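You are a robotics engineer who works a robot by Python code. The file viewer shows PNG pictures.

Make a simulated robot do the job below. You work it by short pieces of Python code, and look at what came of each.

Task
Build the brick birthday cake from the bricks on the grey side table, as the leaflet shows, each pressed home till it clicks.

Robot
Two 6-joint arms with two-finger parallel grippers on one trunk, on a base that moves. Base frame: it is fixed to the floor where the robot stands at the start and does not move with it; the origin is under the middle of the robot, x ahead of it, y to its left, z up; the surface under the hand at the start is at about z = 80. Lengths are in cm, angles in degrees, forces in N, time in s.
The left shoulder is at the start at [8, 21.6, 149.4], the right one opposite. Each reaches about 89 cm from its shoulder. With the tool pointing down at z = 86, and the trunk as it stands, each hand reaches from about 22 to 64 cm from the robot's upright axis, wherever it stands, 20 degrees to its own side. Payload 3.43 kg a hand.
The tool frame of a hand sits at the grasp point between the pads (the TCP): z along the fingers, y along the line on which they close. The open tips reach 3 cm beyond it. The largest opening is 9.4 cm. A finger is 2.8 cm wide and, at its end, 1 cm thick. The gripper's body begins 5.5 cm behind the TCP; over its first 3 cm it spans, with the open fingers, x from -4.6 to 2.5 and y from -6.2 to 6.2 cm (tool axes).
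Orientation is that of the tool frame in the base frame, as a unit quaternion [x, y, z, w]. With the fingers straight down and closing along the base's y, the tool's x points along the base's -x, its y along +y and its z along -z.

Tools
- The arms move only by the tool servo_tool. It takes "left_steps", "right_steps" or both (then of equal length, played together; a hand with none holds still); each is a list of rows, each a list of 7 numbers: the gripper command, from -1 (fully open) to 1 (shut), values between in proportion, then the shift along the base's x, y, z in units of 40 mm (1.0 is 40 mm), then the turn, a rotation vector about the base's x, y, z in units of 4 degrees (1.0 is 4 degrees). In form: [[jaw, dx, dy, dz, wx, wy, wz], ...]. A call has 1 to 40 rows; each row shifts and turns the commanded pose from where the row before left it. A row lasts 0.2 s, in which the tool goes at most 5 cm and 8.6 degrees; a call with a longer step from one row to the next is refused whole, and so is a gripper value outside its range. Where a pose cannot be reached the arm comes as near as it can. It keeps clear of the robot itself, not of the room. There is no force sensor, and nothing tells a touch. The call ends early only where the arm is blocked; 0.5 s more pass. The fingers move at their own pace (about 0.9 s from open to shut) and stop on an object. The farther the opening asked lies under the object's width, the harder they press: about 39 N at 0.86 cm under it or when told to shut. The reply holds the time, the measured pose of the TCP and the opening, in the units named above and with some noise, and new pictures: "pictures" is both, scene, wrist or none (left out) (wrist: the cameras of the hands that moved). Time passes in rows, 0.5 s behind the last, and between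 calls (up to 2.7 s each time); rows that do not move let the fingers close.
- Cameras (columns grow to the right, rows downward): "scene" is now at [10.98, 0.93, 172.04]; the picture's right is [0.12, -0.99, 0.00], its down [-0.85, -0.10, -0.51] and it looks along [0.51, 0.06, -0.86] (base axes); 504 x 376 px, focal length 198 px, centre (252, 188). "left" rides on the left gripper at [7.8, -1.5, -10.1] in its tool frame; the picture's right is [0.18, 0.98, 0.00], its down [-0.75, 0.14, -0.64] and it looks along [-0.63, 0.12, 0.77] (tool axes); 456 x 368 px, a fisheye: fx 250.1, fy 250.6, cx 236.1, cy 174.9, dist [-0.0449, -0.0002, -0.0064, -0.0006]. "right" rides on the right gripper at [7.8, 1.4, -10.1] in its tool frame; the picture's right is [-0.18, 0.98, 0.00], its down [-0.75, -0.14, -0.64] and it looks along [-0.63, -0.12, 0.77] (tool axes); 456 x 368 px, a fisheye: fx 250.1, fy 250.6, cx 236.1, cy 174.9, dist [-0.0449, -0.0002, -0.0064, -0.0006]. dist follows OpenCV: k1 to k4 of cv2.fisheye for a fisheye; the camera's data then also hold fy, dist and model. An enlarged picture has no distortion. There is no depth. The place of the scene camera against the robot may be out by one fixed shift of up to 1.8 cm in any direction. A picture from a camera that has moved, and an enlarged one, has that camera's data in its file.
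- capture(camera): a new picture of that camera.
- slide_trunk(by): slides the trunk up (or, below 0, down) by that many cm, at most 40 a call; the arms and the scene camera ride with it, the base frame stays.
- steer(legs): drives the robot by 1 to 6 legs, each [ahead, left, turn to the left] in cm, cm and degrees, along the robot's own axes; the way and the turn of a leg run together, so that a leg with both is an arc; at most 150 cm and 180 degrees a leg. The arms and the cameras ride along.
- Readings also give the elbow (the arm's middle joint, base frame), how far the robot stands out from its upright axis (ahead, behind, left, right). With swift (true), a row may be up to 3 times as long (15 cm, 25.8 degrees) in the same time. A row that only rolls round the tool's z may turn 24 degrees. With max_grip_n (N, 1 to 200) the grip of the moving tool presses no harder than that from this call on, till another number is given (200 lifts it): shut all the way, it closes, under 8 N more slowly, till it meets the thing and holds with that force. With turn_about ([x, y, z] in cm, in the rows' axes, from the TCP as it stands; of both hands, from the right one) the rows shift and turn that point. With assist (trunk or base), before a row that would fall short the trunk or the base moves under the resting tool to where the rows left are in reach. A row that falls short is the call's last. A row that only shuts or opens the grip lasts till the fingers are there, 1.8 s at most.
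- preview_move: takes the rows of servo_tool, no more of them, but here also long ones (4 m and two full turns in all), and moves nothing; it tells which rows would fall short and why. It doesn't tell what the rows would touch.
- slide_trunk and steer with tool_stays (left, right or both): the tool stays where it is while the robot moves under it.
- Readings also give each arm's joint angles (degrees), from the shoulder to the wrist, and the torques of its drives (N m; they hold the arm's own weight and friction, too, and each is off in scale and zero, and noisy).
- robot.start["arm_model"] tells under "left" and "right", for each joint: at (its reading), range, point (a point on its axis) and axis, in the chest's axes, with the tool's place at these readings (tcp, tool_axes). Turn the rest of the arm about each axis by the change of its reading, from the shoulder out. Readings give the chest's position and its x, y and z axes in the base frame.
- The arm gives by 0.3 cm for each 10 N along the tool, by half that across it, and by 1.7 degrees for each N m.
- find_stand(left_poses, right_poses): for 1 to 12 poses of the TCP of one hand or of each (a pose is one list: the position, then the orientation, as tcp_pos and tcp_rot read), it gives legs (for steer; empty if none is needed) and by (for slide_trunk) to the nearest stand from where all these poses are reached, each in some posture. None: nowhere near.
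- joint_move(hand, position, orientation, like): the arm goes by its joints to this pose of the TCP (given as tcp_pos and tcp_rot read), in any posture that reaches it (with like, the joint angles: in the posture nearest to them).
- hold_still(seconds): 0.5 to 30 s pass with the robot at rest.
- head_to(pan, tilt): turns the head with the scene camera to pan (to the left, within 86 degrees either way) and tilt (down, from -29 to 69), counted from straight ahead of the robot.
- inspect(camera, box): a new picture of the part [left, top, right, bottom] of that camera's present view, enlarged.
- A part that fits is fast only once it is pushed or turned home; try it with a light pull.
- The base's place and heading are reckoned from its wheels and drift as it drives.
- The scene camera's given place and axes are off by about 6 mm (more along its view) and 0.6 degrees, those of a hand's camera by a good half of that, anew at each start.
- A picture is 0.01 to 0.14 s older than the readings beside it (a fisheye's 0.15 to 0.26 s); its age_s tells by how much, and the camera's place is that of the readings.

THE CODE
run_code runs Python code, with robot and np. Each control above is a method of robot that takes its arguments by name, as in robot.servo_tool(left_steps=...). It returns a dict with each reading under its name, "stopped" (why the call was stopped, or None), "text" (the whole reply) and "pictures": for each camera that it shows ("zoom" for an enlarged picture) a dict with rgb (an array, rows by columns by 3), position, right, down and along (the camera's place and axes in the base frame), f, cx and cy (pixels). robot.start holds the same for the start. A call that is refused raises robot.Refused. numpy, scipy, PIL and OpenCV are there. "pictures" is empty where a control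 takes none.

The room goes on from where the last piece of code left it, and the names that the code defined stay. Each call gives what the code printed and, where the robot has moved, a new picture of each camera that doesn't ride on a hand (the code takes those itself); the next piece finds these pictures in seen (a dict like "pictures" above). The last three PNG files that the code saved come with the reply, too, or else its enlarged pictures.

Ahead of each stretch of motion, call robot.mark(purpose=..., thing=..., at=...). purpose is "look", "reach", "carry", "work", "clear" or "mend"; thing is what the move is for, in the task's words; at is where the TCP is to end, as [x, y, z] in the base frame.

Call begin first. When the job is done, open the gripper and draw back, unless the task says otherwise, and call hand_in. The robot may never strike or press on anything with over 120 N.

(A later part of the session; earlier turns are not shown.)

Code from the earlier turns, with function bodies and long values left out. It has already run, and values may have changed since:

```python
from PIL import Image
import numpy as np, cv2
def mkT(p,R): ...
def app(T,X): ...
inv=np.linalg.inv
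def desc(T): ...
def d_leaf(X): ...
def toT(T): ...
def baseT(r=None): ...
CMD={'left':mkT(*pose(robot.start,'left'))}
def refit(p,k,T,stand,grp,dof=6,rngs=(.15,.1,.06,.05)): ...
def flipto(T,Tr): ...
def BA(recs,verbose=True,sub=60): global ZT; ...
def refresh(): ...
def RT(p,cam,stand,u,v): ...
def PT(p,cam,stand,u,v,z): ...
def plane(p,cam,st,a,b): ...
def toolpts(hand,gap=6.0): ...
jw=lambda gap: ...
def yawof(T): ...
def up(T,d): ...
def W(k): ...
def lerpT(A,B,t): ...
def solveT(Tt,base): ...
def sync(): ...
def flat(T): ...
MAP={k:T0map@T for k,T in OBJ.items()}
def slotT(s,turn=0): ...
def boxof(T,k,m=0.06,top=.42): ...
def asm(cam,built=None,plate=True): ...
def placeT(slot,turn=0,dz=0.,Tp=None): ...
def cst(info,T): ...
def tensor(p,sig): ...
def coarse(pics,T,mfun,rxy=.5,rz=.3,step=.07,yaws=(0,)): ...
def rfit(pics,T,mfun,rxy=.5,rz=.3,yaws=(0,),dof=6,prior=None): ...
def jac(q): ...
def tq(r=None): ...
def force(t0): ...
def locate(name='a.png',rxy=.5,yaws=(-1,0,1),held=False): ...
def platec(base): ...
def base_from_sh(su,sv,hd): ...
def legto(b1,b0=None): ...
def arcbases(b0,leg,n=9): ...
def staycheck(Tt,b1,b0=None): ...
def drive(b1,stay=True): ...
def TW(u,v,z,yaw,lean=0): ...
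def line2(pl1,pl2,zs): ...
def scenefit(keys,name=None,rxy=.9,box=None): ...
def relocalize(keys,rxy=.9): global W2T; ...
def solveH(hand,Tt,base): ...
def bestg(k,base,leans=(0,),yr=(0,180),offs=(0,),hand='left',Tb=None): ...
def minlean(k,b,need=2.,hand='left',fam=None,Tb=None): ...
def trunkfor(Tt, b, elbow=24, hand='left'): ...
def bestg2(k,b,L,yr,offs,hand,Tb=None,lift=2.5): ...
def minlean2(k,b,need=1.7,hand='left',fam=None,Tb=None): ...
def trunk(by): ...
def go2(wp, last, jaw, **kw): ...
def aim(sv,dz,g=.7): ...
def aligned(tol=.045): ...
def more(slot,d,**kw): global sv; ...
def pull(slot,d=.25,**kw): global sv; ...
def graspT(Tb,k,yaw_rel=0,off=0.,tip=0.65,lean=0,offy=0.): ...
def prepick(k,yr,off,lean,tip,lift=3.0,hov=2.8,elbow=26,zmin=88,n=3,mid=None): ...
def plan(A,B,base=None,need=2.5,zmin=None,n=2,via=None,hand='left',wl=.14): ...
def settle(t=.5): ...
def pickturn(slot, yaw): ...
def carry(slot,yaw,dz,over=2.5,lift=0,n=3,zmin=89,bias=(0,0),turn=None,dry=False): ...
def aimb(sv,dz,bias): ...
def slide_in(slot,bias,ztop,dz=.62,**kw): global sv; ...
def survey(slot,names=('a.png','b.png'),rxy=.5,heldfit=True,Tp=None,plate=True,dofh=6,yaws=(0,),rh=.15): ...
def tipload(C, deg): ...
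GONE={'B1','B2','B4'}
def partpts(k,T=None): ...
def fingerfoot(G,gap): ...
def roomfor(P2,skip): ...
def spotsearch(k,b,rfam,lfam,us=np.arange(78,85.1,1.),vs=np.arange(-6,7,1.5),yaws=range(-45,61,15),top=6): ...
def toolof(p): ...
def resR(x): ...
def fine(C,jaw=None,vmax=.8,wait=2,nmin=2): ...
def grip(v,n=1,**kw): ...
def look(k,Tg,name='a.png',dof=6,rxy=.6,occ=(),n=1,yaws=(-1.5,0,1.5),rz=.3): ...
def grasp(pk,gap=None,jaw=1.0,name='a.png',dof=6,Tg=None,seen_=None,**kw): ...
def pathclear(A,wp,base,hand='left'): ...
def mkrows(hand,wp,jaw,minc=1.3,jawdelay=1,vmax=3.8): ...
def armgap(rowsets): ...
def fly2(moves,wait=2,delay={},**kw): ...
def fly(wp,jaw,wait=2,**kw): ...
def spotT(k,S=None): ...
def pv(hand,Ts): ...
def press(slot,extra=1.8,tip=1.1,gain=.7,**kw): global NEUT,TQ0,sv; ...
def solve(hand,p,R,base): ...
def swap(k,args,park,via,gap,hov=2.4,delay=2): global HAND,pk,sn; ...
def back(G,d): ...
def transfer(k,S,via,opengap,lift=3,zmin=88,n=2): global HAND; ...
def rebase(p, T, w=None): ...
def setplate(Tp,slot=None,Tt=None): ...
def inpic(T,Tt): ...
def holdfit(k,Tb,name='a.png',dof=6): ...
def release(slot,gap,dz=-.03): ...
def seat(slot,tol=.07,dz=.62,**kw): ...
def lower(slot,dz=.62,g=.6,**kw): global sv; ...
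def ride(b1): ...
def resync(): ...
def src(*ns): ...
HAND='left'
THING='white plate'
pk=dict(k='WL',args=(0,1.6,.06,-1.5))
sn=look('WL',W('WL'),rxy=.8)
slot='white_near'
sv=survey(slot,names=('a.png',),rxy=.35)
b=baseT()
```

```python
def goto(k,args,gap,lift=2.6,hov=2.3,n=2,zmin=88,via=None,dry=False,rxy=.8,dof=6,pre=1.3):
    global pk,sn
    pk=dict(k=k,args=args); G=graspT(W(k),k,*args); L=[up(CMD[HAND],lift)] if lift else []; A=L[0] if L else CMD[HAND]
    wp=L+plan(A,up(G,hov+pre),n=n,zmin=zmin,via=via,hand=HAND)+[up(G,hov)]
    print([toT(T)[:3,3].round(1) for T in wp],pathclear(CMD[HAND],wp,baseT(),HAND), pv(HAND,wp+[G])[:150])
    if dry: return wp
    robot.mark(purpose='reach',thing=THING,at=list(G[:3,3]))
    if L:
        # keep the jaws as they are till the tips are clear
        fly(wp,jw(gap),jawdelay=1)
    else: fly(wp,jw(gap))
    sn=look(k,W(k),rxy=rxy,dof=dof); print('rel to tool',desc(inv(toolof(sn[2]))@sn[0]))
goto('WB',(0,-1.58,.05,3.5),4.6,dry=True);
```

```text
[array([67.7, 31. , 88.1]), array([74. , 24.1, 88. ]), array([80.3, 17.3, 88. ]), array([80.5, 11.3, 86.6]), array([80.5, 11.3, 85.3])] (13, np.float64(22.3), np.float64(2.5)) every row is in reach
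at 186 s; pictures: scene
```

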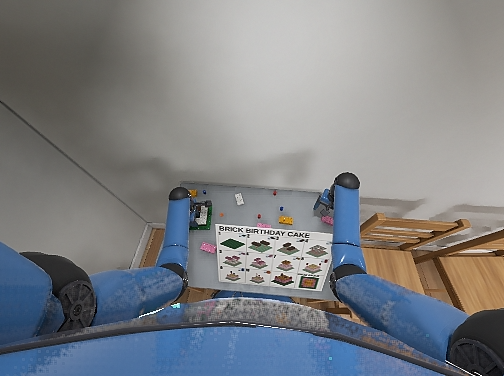

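```python
goto('WB',(0,-1.58,.05,3.5),4.6)
```

```text
[array([67.7, 31. , 88.1]), array([74. , 24.1, 88. ]), array([80.3, 17.3, 88. ]), array([80.5, 11.3, 86.6]), array([80.5, 11.3, 85.3])] (13, np.float64(22.3), np.float64(2.5)) every row is in reach
left 13 rows, minclear 2.5
arm gap 26.3
left t 189.5  tcp [79.55 18.16 85.43] err [0.23 0.   0.09] [ 0.29 -0.08 -0.31] gap 4.56 q [-11.6  29.1  39.6  -2.4 -65.8  34.4] chest z 150.66
WB pos [80.951 18.818 80.49 ] yaw 25.75 up [0.15 0.03] | shift [ 0.03 -0.11  0.12] med 0.004 inl 0.95 n 449
rel to tool pos [-1.343  0.101  5.002] yaw 179.67 up [-3.82  0.17]
at 190 s; pictures: scene, a.png
```

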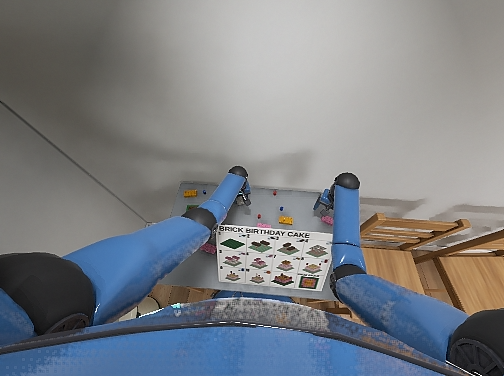

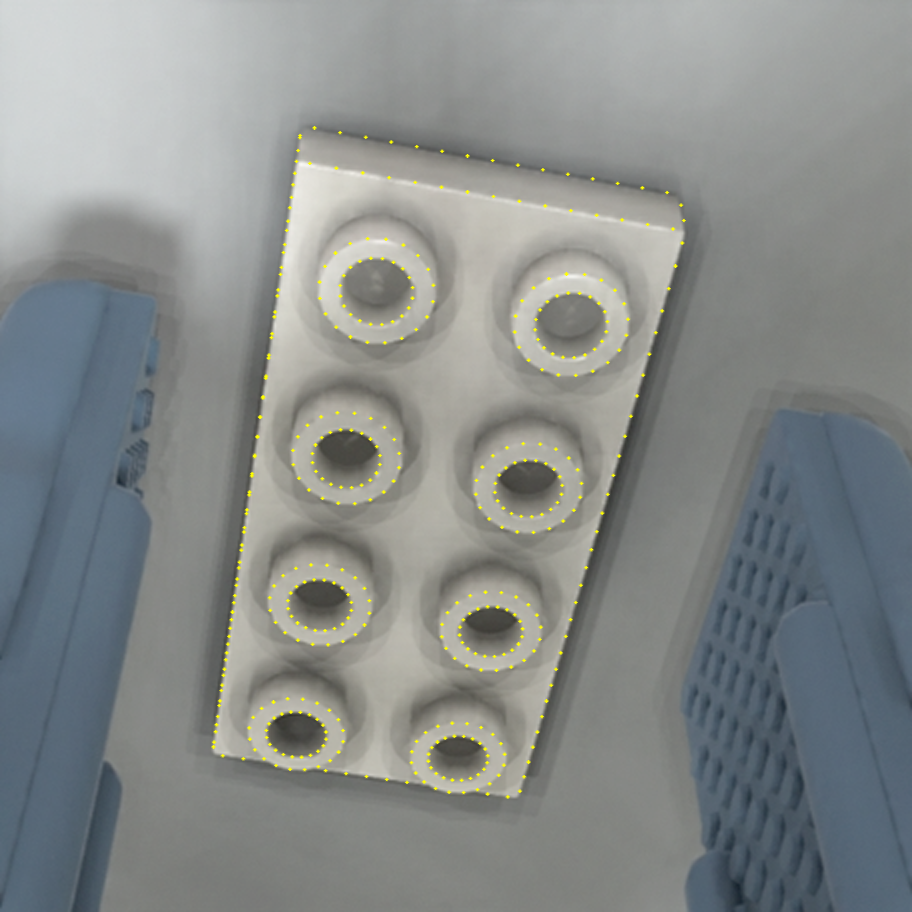

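```python
Th=grasp(pk,seen_=sn)
```

```text
to go [-0.14  0.05 -2.22]
fine t 190.7  tcp [79.4  18.06 83.13] err [ 0.22 -0.15  0.01] [0.25 0.03 0.16] gap 4.56 q [-11.6  34.9  24.   -2.6 -56.1  35.5] chest z 150.63
grip t 191.7  tcp [79.48 18.12 83.17] err [ 0.3  -0.09  0.05] [-0.23  0.04  0.26] gap 3.07 q [-11.4  34.7  24.5  -2.1 -56.3  35.1] chest z 150.58
WB pos [80.973 18.82  80.384] yaw 26.82 up [-0.26 -0.55] | shift [-0.    0.03  0.02] med 0.004 inl 0.97 n 333
in tool pos [-1.626  0.029  2.762] yaw 179.08 up [-2.91 -0.55] gap 3.07 tips above underside 0.21
at 192 s; pictures: scene, a.png
```

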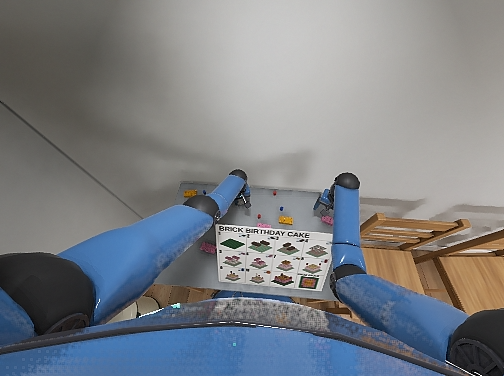

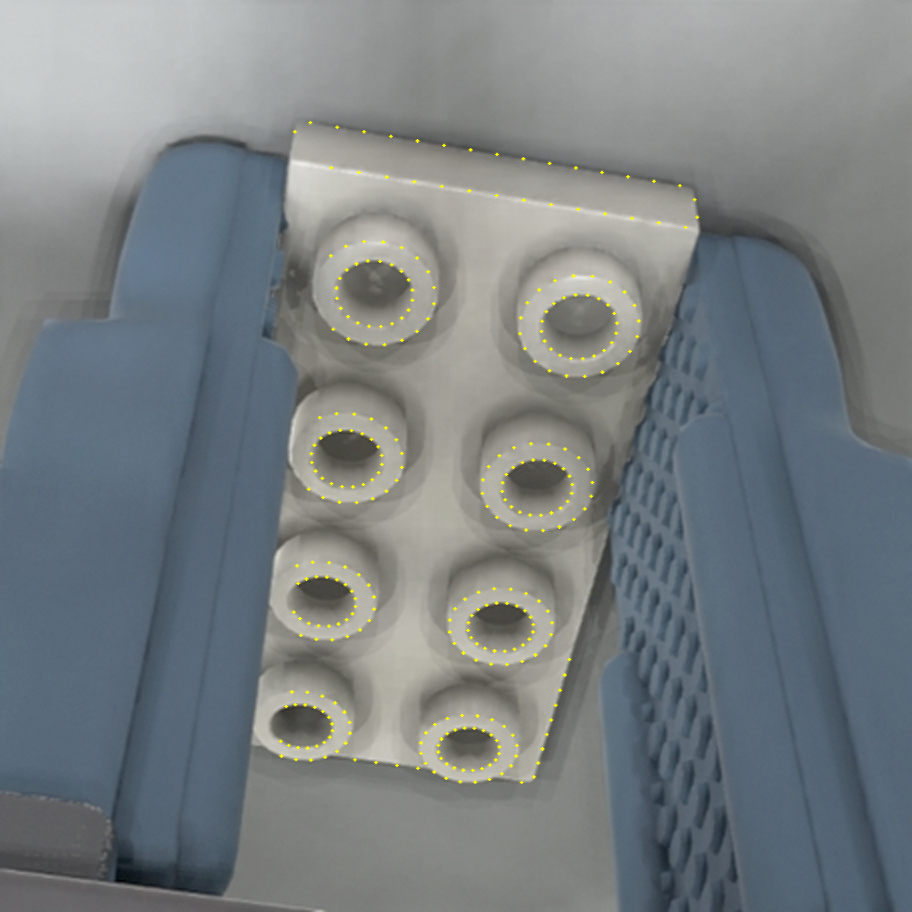

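```python
GONE.add('WB'); slot='white_far'; bias=(.15,.15)
carry(slot,95,2.2,over=1.0,lift=2.5,n=2,zmin=88.3,bias=bias)
sv=survey(slot,rxy=.7); print(sv['ok'])
```

```text
path (13, np.float64(20.3), np.float64(2.5)) [array([80.3, 11.3, 85.6]), array([81.2, 17.6, 88.3]), array([77.5, 24.5, 88.6]), array([73.7, 31.4, 88.9]), array([73.7, 31.4, 87.9])] tool at plate [ 3.33 -0.01  7.44]
left 13 rows, minclear 2.5
arm gap 26.4
left t 195.3  tcp [71.27 37.62 87.94] err [ 0.37 -0.05 -0.01] [0.19 0.23 0.27] gap 3.07 q [ 12.8  14.1  68.1  -3.1 -81.5  84. ] chest z 150.58
plate pos [67.752 37.104 80.413] yaw 10.34 up [ 0.01 -0.11] shift [ 0.13  0.02 -0.1 ] med 0.009 inl 0.82 n 1296
held in tool pos [-1.603  0.01   2.741] yaw 179.80 up [-3.24 -0.39] med 0.004 inl 0.94
HELD vs slot pos [ 0.143 -0.31   2.3  ] yaw -0.36 up [ 0.21 -0.09] | corners [2.29 2.29 2.31 2.31] | track [ 0.29  0.04 -0.02]
True
at 195 s; pictures: scene, a.png, b.png
```

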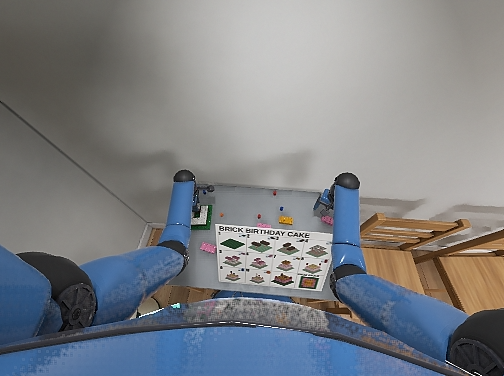

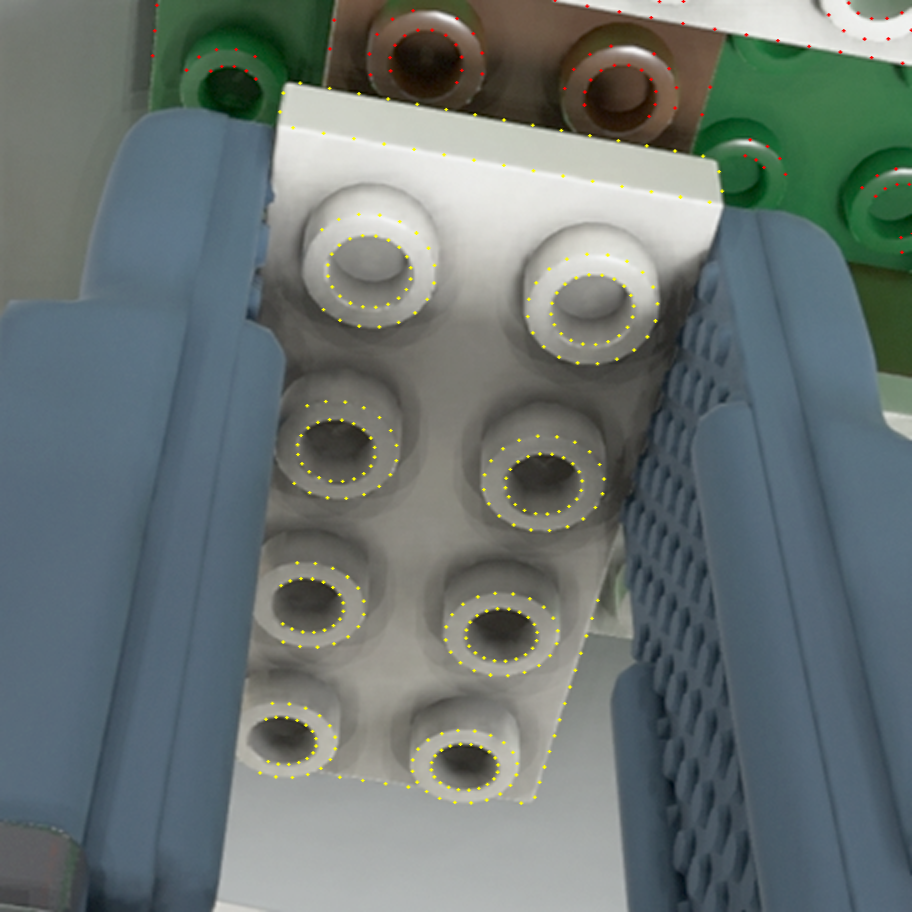

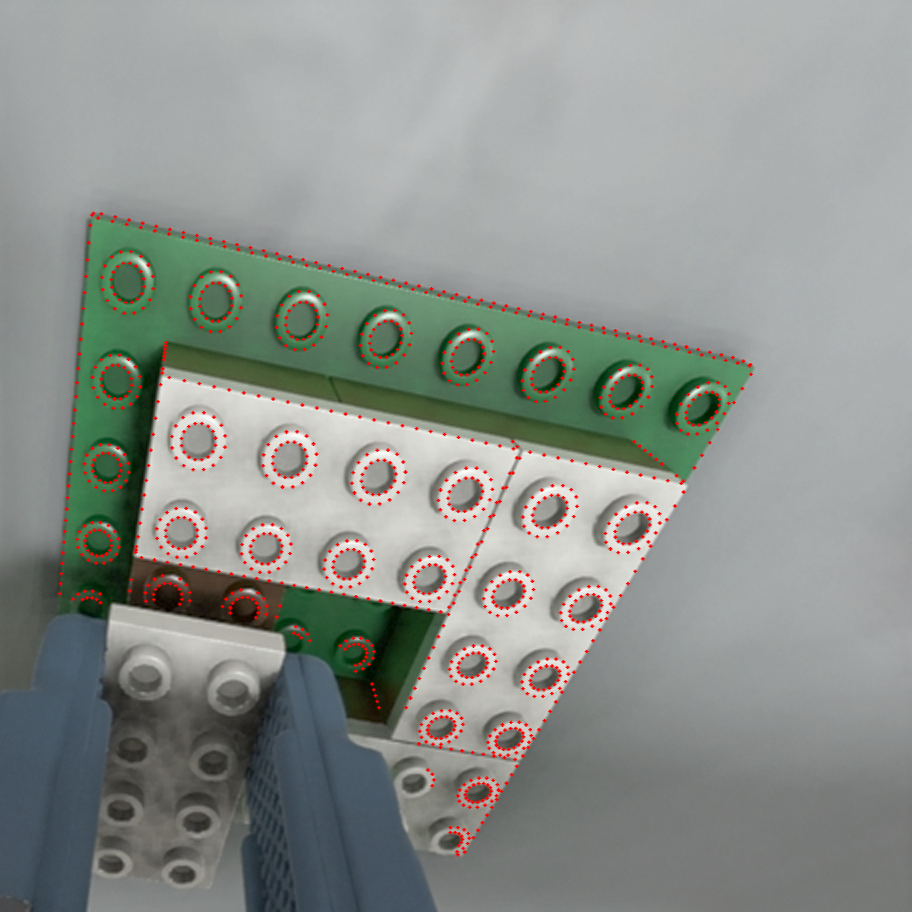

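```python
def corner_in(slot,bias,ztop,dz=.54,**kw):
    global sv
    fine([aimb(sv,ztop,bias),aimb(sv,dz+.03,bias),aimb(sv,dz,(-.1*bias[0],-.1*bias[1]))],vmax=.55); sv=survey(slot,names=('a.png',),rxy=.35,**kw); assert sv['ok']; setplate(sv['Tp'],slot)
setplate(sv['Tp'],slot); corner_in(slot,(.2,.14),1.5); aligned(.06)
```

```text
fine t 196.8  tcp [70.95 37.17 86.13] err [ 0.34 -0.29 -0.06] [ 0.17 -0.3   0.3 ] gap 3.07 q [ 12.6  13.9  64.9  -3.  -77.7  84.9] chest z 150.58
plate pos [67.745 36.988 80.452] yaw 10.65 up [-0.14 -0.15] shift [ 0.28 -0.07  0.01] med 0.008 inl 0.85 n 1175
held in tool pos [-1.59   0.006  2.724] yaw 179.81 up [-3.37 -0.35] med 0.003 inl 0.95
HELD vs slot pos [-0.042  0.043  0.457] yaw -0.24 up [0.39 0.38] | corners [0.42 0.45 0.47 0.49] | track [ 0.22 -0.08 -0.07]
stud errors [0.054 0.067]
at 197 s; pictures: scene, a.png
```

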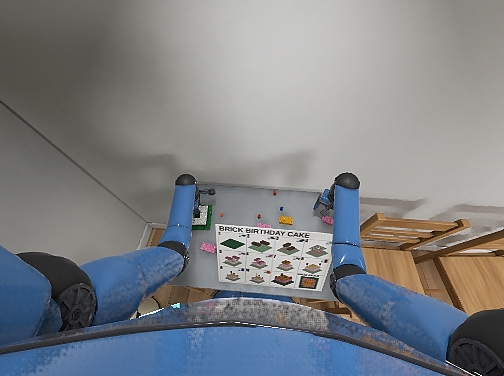

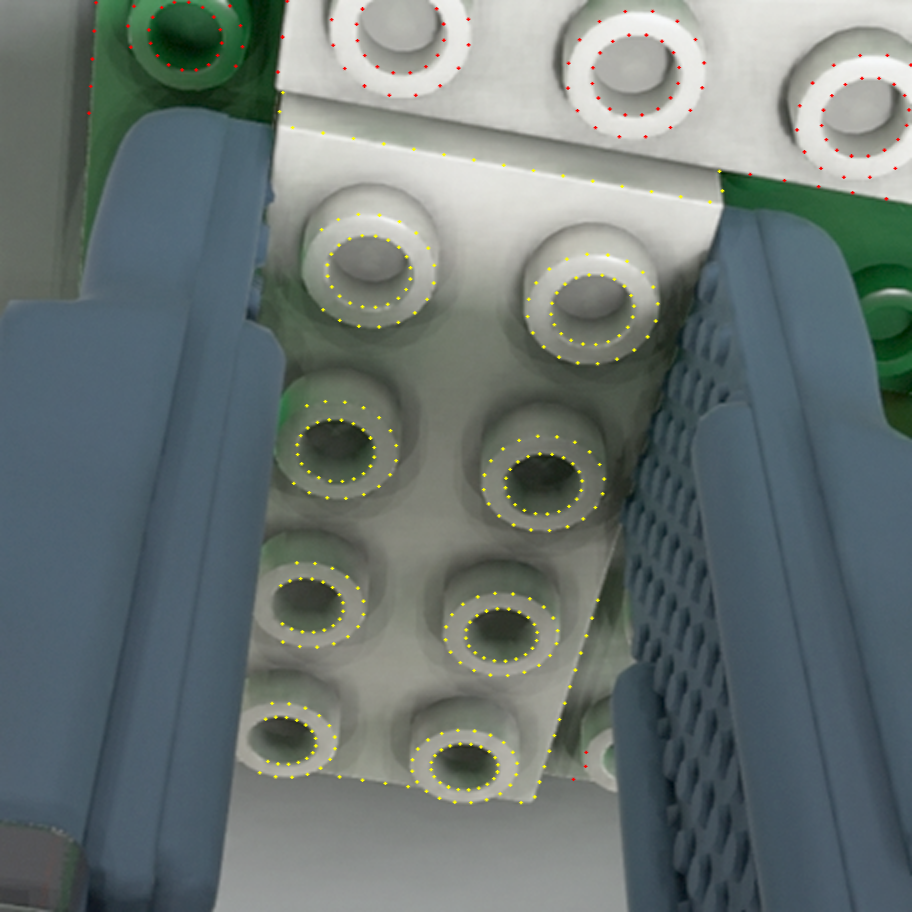

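```python
press(slot,extra=1.8,tip=.9,gain=.4)
```

```text
fine t 198.5  tcp [70.97 37.36 85.7 ] err [ 0.36 -0.17  1.77] [1.1  0.27 0.31] gap 3.07 q [ 12.7  15.5  61.1  -3.1 -75.9  84.9] chest z 150.78
force [  8.1   0.8 -38.6]
plate pos [67.655 36.938 80.364] yaw 10.40 up [-0.   -0.04] shift [ 0.13 -0.12 -0.17] med 0.009 inl 0.85 n 1159
held in tool pos [-1.606  0.008  2.735] yaw 179.87 up [-3.17 -0.38] med 0.003 inl 0.97
HELD vs slot pos [-0.003 -0.004  0.012] yaw -0.09 up [-0.01  0.23] | corners [0.01 0.02 0.   0.02] | track [ 0.2  -0.18  1.65]
at 199 s; pictures: scene, a.png
```

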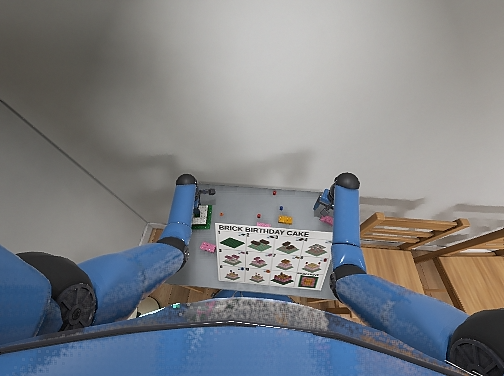

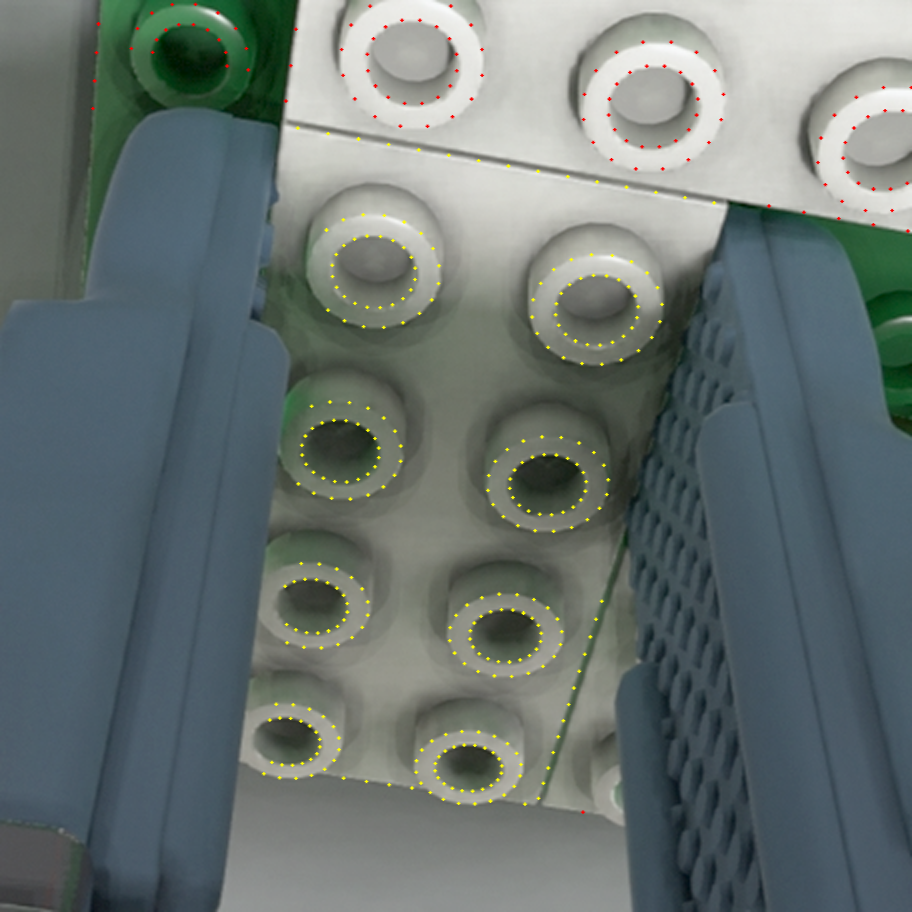

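```python
pull(slot,d=.28)
assert abs(sv['rel'][2,3])<.06
release(slot,4.2)
b=baseT()
for yr in(0,180,90,270):
  for lean in(0,5,-5):
    G=graspT(W('PL'),'PL',yr,0,.68,lean); print(yr,lean,round(yawof(toT(G)@mkT([0,0,0],np.diag([-1,1,-1.]))),1),solveT(toT(G),b))
```

```text
fine t 199.8  tcp [70.76 37.3  85.94] err [ 0.14 -0.18 -0.07] [-0.49 -0.19  0.31] gap 3.07 q [ 12.9  14.   64.4  -2.6 -77.5  84.5] chest z 150.74
force [ 1.6 -1.1 -0.4]
plate pos [67.608 36.904 80.667] yaw 10.44 up [-0.11  0.27] shift [ 0.08 -0.16  0.13] med 0.008 inl 0.86 n 1151
held in tool pos [-1.61   0.007  2.734] yaw 179.89 up [-2.98 -0.41] med 0.003 inl 0.97
HELD vs slot pos [-0.001 -0.001  0.011] yaw -0.09 up [-0.05  0.21] | corners [0.01 0.02 0.   0.01] | track [ 0.13 -0.13 -0.12]
release t 200.9  tcp [70.92 37.33 85.58] err [ 0.3  -0.15 -0.12] [-0.01 -0.14 -0.01] gap 4.18 q [ 12.6  14.2  63.6  -3.1 -76.8  84.6] chest z 150.75
plate pos [67.575 36.956 80.364] yaw 10.31 up [ 0.05 -0.06] shift [ 0.05 -0.1  -0.17] med 0.010 inl 0.84 n 1348
0 0 -102.6 (array([   3.807,  -14.816,   91.903,    0.003,  -77.109, -105.055]), np.float64(31.683921168360943), np.float64(2.4869027592735087))
0 5 -102.6 (array([   8.369,  -13.902,   91.21 ,    4.799,  -79.051, -110.599]), np.float64(32.59826142442965), np.float64(3.9612619995173897))
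0 -5 -102.6 (array([ -0.96 , -15.515,  92.523,  -5.062, -76.186, -99.114]), np.float64(30.984830992111387), np.float64(0.5480568612777237))
180 0 77.4 (array([  3.807, -14.816,  91.903,   0.003, -77.109,  74.945]), np.float64(31.683921168360943), np.float64(1.1278525811449445))
180 5 77.4 (array([ -0.96 , -15.515,  92.523,  -5.062, -76.186,  80.886]), np.float64(30.984830992111387), np.float64(0.5480568612777201))
180 -5 77.4 (array([  8.369, -13.902,  91.21 ,   4.799, -79.051,  69.4  ]), np.float64(32.59826142442965), np.float64(0.9577500685005562))
90 0 -12.6 (array([  3.807, -14.816,  91.903,   0.003, -77.109, -15.055]), np.float64(31.683921168360943), np.float64(2.4869027592735087))
90 5 -12.6 (array([  5.175, -17.813,  94.298,   1.49 , -71.716, -16.832]), np.float64(28.687277635571316), np.float64(2.728940202796901))
90 -5 -12.6 (array([  2.644, -11.799,  89.416,  -1.206, -82.495, -13.684]), np.float64(32.50512014969627), np.float64(2.02882847654039))
270 0 167.4 (array([  3.807, -14.816,  91.903,   0.003, -77.109, 164.946]), np.float64(7.0543850610478955), np.float64(2.4869027592735087))
270 5 167.4 (array([  2.644, -11.799,  89.416,  -1.206, -82.495, 166.317]), np.float64(5.68336531984562), np.float64(2.0288284765403946))
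270 -5 167.4 (array([  5.175, -17.813,  94.298,   1.49 , -71.716, 163.17 ]), np.float64(8.83044532767994), np.float64(2.5296386785809712))
at 201 s; pictures: scene, a.png
```

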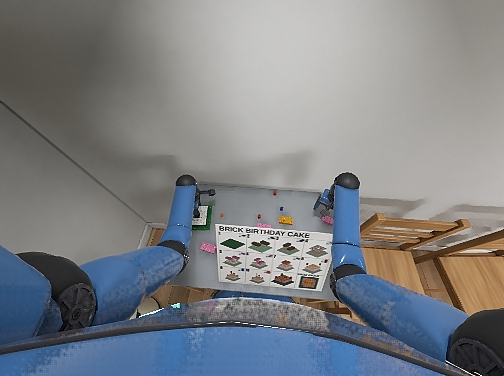

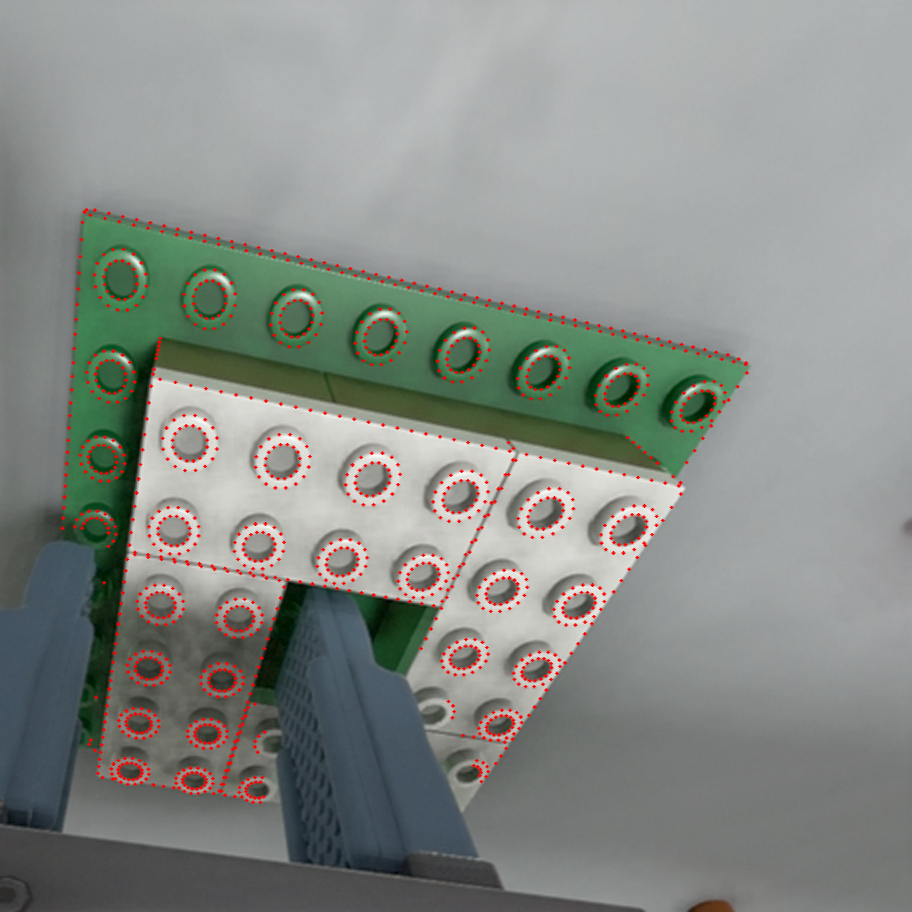

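```python
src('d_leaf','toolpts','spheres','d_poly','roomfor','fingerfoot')
import dis
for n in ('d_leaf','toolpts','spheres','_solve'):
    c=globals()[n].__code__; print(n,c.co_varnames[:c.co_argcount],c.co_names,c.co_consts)
r=robot.inspect(camera='scene',box=[170,170,270,270]); Image.fromarray(r['pictures']['zoom']['rgb']).save('a.png')
```

```text
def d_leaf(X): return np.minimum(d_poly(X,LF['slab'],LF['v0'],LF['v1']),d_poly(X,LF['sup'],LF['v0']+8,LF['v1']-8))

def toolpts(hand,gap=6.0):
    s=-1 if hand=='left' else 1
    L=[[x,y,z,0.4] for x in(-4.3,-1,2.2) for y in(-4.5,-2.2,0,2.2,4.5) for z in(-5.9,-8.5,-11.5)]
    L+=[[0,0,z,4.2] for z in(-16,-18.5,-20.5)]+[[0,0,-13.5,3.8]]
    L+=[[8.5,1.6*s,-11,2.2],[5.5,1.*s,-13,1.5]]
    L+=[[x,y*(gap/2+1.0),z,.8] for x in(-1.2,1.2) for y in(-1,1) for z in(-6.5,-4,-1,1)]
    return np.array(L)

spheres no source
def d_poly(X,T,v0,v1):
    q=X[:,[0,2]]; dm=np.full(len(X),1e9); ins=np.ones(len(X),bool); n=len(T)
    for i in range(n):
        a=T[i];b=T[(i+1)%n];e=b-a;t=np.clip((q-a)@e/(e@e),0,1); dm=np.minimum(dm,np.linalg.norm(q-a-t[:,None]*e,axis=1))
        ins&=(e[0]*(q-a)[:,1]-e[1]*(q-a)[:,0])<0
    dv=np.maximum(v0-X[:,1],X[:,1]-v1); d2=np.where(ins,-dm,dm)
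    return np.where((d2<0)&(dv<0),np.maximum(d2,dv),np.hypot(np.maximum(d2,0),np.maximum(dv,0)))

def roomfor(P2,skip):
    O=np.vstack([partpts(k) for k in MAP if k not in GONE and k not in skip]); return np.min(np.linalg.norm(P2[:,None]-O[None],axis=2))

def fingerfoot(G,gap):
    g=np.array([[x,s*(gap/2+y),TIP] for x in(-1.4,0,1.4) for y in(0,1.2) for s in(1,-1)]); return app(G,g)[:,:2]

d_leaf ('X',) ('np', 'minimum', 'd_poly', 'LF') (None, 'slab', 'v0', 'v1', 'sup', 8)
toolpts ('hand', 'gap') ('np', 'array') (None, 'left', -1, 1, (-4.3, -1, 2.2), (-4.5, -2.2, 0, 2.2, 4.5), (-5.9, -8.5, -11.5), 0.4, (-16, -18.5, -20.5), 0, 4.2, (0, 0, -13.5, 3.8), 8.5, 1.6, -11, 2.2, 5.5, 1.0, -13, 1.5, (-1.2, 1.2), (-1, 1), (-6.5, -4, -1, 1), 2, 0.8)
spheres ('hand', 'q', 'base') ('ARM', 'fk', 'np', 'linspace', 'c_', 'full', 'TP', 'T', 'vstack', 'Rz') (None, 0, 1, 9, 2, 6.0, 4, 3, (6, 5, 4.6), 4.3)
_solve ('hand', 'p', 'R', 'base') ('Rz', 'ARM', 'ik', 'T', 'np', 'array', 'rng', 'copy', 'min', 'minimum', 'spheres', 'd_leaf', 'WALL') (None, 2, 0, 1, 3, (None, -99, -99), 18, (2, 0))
at 201 s; pictures: a.png
```

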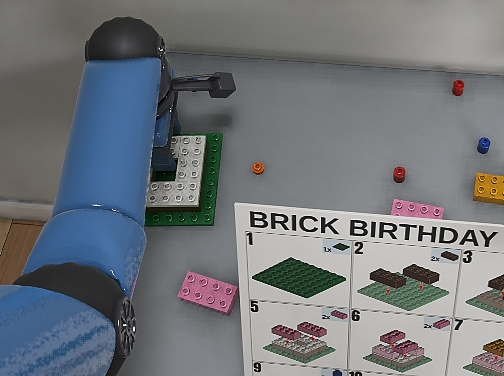

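```python
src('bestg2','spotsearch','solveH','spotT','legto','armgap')
for ub in(25,26,27,28,29):
    b=[ub,0.3,-1.4,150.65]
    print('--',ub)
    for yr in(90,270):
      for lean in(15,20,25,30):
        L=-lean if yr==90 else lean
        G=graspT(MAP['PH'],'PH',yr,0,.45,L); q,jm,c=solveT(G,b); print('PH',yr,L,None if q is None else q.round(0),round(jm,1),round(c,2))
```

```text
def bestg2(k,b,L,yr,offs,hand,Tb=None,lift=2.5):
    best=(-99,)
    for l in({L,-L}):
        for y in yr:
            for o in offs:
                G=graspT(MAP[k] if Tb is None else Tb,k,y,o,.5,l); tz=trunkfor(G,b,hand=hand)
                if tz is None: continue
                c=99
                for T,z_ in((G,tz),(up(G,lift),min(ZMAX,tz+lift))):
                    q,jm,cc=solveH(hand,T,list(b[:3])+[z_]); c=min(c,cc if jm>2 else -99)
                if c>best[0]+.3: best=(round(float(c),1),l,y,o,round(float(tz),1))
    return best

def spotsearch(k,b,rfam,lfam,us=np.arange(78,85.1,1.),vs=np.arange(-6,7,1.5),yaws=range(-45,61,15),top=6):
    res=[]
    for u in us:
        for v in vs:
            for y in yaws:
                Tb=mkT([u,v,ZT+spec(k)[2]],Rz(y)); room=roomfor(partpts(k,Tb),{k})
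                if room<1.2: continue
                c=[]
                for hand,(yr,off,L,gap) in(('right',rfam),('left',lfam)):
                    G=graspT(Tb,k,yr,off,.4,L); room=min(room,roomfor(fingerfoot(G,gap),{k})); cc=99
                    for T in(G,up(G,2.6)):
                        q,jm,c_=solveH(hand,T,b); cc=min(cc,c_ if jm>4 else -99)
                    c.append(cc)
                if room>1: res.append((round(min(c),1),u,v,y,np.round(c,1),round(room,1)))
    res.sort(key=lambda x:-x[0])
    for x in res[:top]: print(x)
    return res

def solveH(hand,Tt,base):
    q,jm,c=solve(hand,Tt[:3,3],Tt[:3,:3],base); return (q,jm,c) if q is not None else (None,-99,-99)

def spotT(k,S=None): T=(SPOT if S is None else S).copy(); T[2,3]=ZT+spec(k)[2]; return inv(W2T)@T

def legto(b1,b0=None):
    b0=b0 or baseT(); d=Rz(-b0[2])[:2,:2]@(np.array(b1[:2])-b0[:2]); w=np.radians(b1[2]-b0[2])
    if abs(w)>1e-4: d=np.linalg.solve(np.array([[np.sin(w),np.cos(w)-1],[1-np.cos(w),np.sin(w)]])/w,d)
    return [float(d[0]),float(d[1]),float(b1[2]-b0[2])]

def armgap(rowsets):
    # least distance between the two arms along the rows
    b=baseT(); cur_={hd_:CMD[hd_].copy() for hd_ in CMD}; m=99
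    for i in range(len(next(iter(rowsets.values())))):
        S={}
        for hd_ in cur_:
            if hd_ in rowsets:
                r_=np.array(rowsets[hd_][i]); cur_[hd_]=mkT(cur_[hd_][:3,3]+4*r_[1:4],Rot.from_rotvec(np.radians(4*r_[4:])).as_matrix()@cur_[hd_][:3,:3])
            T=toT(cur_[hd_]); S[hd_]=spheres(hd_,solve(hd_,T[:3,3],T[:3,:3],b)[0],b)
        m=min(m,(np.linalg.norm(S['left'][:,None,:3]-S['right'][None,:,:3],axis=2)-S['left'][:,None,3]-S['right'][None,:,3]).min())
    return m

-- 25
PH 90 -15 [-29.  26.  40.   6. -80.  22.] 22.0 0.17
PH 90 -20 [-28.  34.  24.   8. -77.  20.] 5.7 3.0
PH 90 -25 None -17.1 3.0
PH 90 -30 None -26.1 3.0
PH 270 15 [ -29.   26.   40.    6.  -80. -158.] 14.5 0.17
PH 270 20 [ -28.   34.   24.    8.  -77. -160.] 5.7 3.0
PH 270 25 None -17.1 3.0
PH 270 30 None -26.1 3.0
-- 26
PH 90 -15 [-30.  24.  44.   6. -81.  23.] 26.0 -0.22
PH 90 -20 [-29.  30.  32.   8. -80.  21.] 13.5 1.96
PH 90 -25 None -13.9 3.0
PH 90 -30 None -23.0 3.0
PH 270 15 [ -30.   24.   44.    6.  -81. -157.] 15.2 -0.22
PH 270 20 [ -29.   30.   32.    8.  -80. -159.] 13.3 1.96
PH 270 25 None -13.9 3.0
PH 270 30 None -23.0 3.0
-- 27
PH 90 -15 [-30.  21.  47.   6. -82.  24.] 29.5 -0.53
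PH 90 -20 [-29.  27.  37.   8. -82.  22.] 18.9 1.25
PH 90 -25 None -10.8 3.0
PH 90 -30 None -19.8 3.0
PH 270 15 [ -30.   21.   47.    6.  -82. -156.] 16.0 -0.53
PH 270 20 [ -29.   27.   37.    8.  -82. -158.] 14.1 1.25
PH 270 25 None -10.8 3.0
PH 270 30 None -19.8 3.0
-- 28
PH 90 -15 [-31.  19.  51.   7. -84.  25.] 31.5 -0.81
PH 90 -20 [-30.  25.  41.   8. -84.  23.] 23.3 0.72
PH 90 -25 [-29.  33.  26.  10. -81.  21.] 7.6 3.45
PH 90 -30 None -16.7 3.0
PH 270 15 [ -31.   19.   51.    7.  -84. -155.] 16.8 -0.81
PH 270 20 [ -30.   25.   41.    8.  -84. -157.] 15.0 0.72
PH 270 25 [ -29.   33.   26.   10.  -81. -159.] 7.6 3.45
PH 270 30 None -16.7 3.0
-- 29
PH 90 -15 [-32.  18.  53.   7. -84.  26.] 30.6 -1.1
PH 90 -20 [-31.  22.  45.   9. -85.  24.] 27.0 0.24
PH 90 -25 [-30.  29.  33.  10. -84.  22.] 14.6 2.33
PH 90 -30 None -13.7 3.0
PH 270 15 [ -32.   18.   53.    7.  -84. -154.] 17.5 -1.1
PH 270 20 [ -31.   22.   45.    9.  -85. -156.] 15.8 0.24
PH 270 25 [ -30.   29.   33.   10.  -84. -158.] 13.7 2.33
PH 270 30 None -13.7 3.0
at 201 s; pictures: none, as the robot has not moved
```

```python
b0=baseT()
for ub in(b0[0],24,25,26):
    b=[ub,b0[1],b0[2],150.65]; print('--',ub)
    for lean in(12,14,16,18,20):
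        G=graspT(MAP['PH'],'PH',90,0,.45,-lean); q,jm,c=solveT(G,b); c2=solveT(up(G,2.5),b)[2]; print('PH',-lean,None if q is None else q.round(0),round(jm,1),round(c,2),round(c2,2))
for ub in(b0[0],25,27):
    b=[ub,b0[1],b0[2],150.65]; print('--',ub)
    for k in('OL','OH','rH','rB','bH','bL','fH','fL'): print(k,minlean2(k,b))
    for k in('PA','PB','OH','rB','bH'): print('right',k,minlean2(k,b,hand='right',fam=((0,90,180,270),(0,))))
```

```text
-- 23.138793398766616
PH -12 [-29.  27.  38.   5. -77.  22.] 20.3 -0.08 0.26
PH -14 [-28.  30.  33.   6. -76.  21.] 15.2 0.78 0.77
PH -16 [-28.  34.  26.   6. -74.  21.] 7.9 1.96 1.45
PH -18 None -11.0 3.0 2.24
PH -20 None -14.4 3.0 3.27
-- 24
PH -12 [-29.  25.  42.   5. -78.  23.] 24.0 -0.47 -0.02
PH -14 [-29.  27.  38.   6. -78.  22.] 19.6 0.28 0.47
PH -16 [-28.  30.  32.   7. -77.  21.] 14.1 1.2 1.09
PH -18 [-28.  34.  24.   7. -75.  20.] 6.0 2.55 1.79
PH -20 None -11.7 3.0 2.63
-- 25
PH -12 [-30.  23.  46.   5. -79.  24.] 27.8 -0.84 -0.29
PH -14 [-29.  25.  42.   6. -80.  23.] 24.0 -0.17 0.17
PH -16 [-29.  27.  37.   7. -79.  22.] 19.5 0.61 0.74
PH -18 [-29.  30.  32.   7. -79.  21.] 13.8 1.63 1.32
PH -20 [-28.  35.  23.   8. -76.  20.] 5.2 3.08 1.99
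-- 26
PH -12 [-31.  21.  49.   5. -81.  24.] 31.1 -1.14 -0.53
PH -14 [-30.  23.  46.   6. -81.  24.] 27.7 -0.53 -0.08
PH -16 [-30.  25.  42.   7. -81.  23.] 23.8 0.18 0.45
PH -18 [-29.  27.  37.   7. -81.  22.] 19.1 0.98 0.89
PH -20 [-29.  30.  31.   8. -80.  21.] 13.2 2.01 1.48
-- 23.138793398766616
OL (2.0, 0, 0, 0, 145.6)
OH (1.7, 10, 0, 0, 149.5)
rH (3.6, 10, 180, 0, 149.6)
rB (1.7, 20, 0, 0, 143.6)
bH (1.8, 0, 0, 0, 142.1)
bL (2.5, 10, 0, 0, 150.4)
fH (2.9, 10, 270, 0, 150.7)
fL (16.5, 0, 0, 0, 150.7)
right PA (2.0, 10, 0, 0, 148.6)
right PB (2.8, -10, 90, 0, 150.7)
right OH (2.2, -15, 90, 0, 150.7)
right rB (2.0, 20, 0, 0, 148.4)
right bH (2.6, 0, 0, 0, 150.7)
-- 25
OL (2.0, 0, 0, 0, 147.8)
OH (1.8, 0, 0, 0, 148.7)
rH (2.0, 10, 135, 0, 150.7)
rB (1.9, 20, 0, 0, 145.7)
bH (2.7, 0, 0, 0, 144.3)
bL (2.5, 10, 0, 0, 150.7)
fH (2.7, 10, 270, 0, 150.7)
fL (16.6, 5, 270, 0, 150.7)
right PA (2.0, 10, 0, 0, 150.6)
right PB (1.7, -10, 90, 0, 150.7)
right OH (2.7, 20, 270, 0, 150.6)
right rB (2.0, 20, 0, 0, 150.3)
right bH (3.1, -5, 0, 0, 150.7)
-- 27
OL (2.0, 0, 0, 0, 150.0)
OH (2.1, 0, 0, 0, 150.4)
rH (2.9, -15, 0, 0, 150.7)
rB (1.9, 20, 0, 0, 147.7)
bH (3.6, 0, 0, 0, 146.4)
bL (2.5, 10, 0, 0, 150.7)
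fH (2.5, 10, 270, 0, 150.7)
fL (16.0, 10, 270, 0, 150.7)
right PA (2.0, 10, 0, 0, 150.7)
right PB (2.1, -15, 90, 0, 150.7)
right OH (3.6, -25, 90, 0, 150.0)
right rB None
right bH (1.9, -5, 0, 0, 150.7)
at 201 s; pictures: none, as the robot has not moved
```

```python
b=[25.5,b0[1],b0[2],150.65]
for s in('pink_far','pink_near'):
    G=graspT(MAP['plate']@slotT(s),'PH',270,0,.6,-20); print(s,solveT(G,b),solveT(up(G,-2),b)[1])
b=baseT(); G=graspT(MAP['PL'],'PL',90,0,.68,0)
for d in(0,2.5,4):
    T=up(G,d); P_=toolpts('left',7.8); X=app(T,P_[:,:3]); Bd=app(T,np.array([[x,y,z] for x in(-4.6,-1,2.5) for y in(-5.6,5.6) for z in(-5.5,-7,-8.5)]))
    print(d,(d_leaf(X)-P_[:,3]).min().round(2),d_leaf(Bd).min().round(2))
THING='pink brick'
goto('PL',(90,0,.68,0),7.6,lift=2.6,hov=2.4,n=2,dry=True);
```

```text
pink_far (array([ 11.968,  26.553,  44.925,  -1.727, -91.429,  -4.794]), np.float64(23.571294967369738), np.float64(4.4717269097962005)) 17.29506590052592
pink_near (array([ 17.029,  13.668,  64.719,  -3.479, -98.108, -10.008]), np.float64(16.891982722062295), np.float64(8.157109759220473)) 21.321462884190595
0 2.52 2.51
2.5 2.45 1.89
4 2.11 1.84
[array([73.4, 31.3, 88.3]), array([67.6, 28.5, 88.1]), array([61.8, 25.7, 88. ]), array([56.1, 22.8, 87.3]), array([56.1, 22.8, 86. ])] (18, np.float64(29.8), np.float64(2.3)) every row is in reach
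at 201 s; pictures: scene
```

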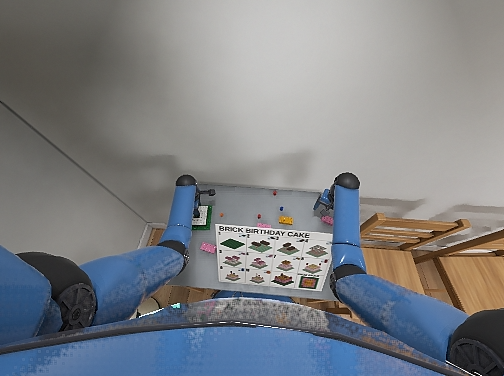

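```python
goto('PL',(90,0,.68,0),7.6,lift=2.6,hov=2.4,n=2)
```

```text
[array([73.4, 31.3, 88.3]), array([67.6, 28.5, 88.1]), array([61.8, 25.7, 88. ]), array([56.1, 22.8, 87.3]), array([56.1, 22.8, 86. ])] (18, np.float64(29.8), np.float64(2.3)) every row is in reach
left 18 rows, minclear 2.4
arm gap 31.1
left t 205.0  tcp [54.36 27.34 85.81] err [ 0.34 -0.21 -0.19] [ 0.12  0.11 -0.06] gap 7.57 q [  3.4 -15.4  96.8   0.  -81.5 -14.6] chest z 150.75
PL pos [54.093 27.449 81.703] yaw -97.73 up [0.01 0.06] | shift [ 0.07 -0.1   0.06] med 0.007 inl 0.95 n 430
rel to tool pos [0.185 0.104 4.138] yaw -90.08 up [ 0.05 -0.01]
at 205 s; pictures: scene, a.png
```

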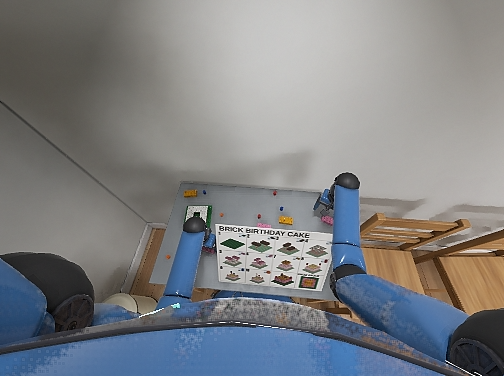

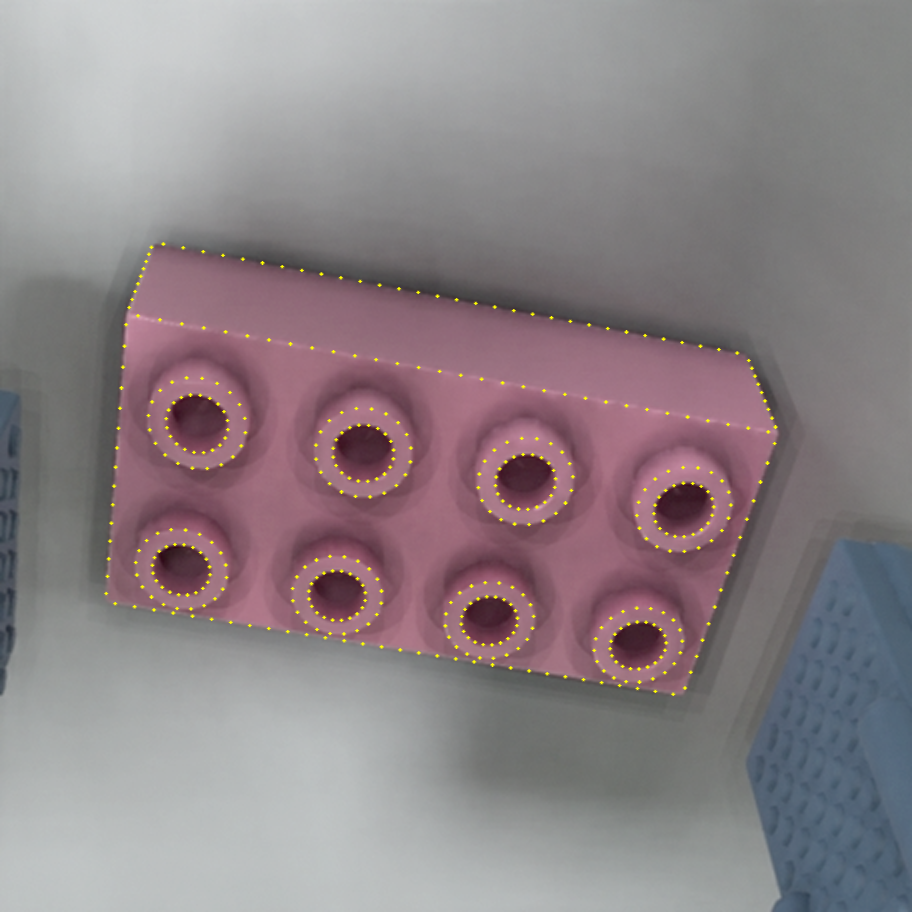

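```python
Th=grasp(pk,seen_=sn)
```

```text
to go [-0.17  0.13 -2.19]
fine t 206.3  tcp [54.11 27.44 83.59] err [ 0.26 -0.24 -0.22] [-0.11  0.01 -0.06] gap 7.57 q [  3.9 -14.7  92.1   0.  -77.5 -15.1] chest z 150.75
grip t 207.5  tcp [54.07 27.43 83.59] err [ 0.22 -0.25 -0.22] [-0.11  0.01 -0.06] gap 6.24 q [  3.9 -14.7  92.1   0.  -77.5 -15.1] chest z 150.75
PL pos [54.039 27.53  81.653] yaw -97.64 up [-0.06 -0.09] | shift [ 0.06 -0.   -0.  ] med 0.006 inl 0.95 n 386
in tool pos [-0.064  0.01   1.952] yaw -90.15 up [ 0.14 -0.16] gap 6.24 tips above underside 0.68
at 208 s; pictures: scene, a.png
```

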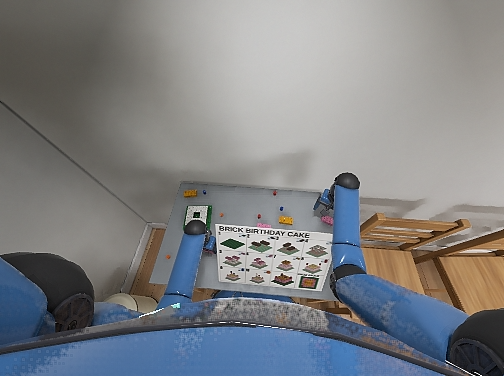

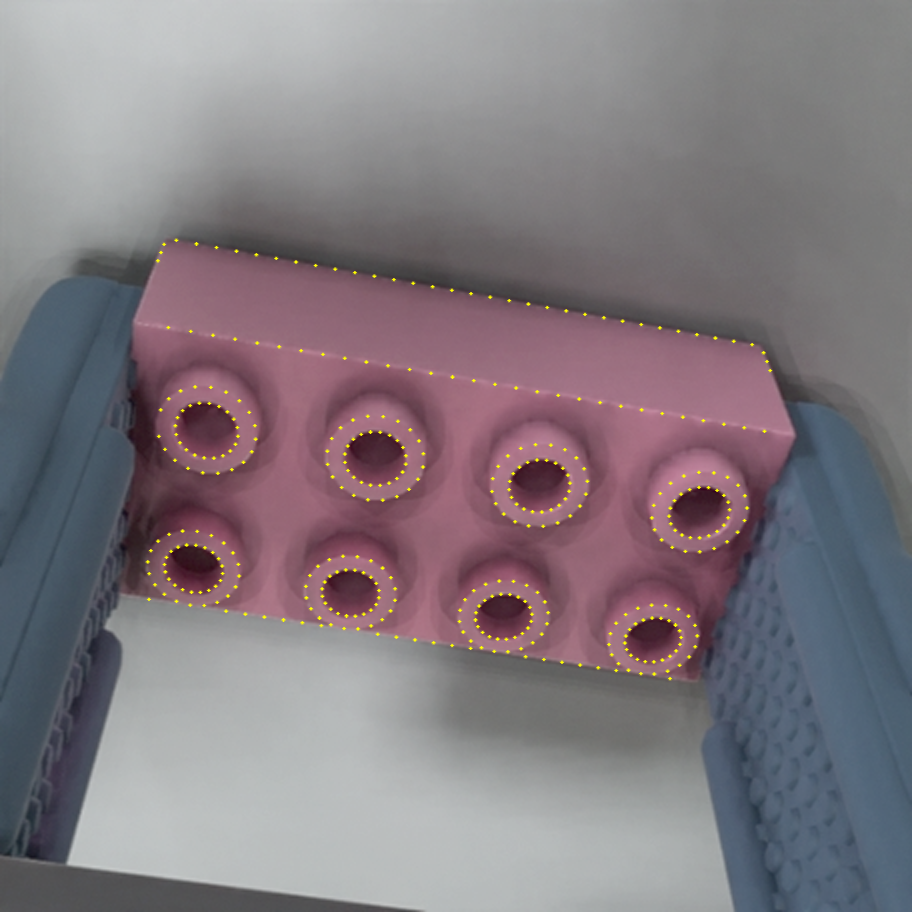

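```python
def insp(cam,box): return robot.inspect(camera=cam,box=box)['pictures']['zoom']['rgb']
ims=[insp('scene',b_) for b_ in([214,228,276,274],[270,230,332,276],[216,250,278,296],[266,252,328,298])]
ims=[np.array(Image.fromarray(x).resize((744,552),Image.LANCZOS)) for x in ims]
Image.fromarray(np.vstack([np.hstack(ims[:2]),np.hstack(ims[2:])])).save('a.png')
```

```text
at 208 s; pictures: a.png
```

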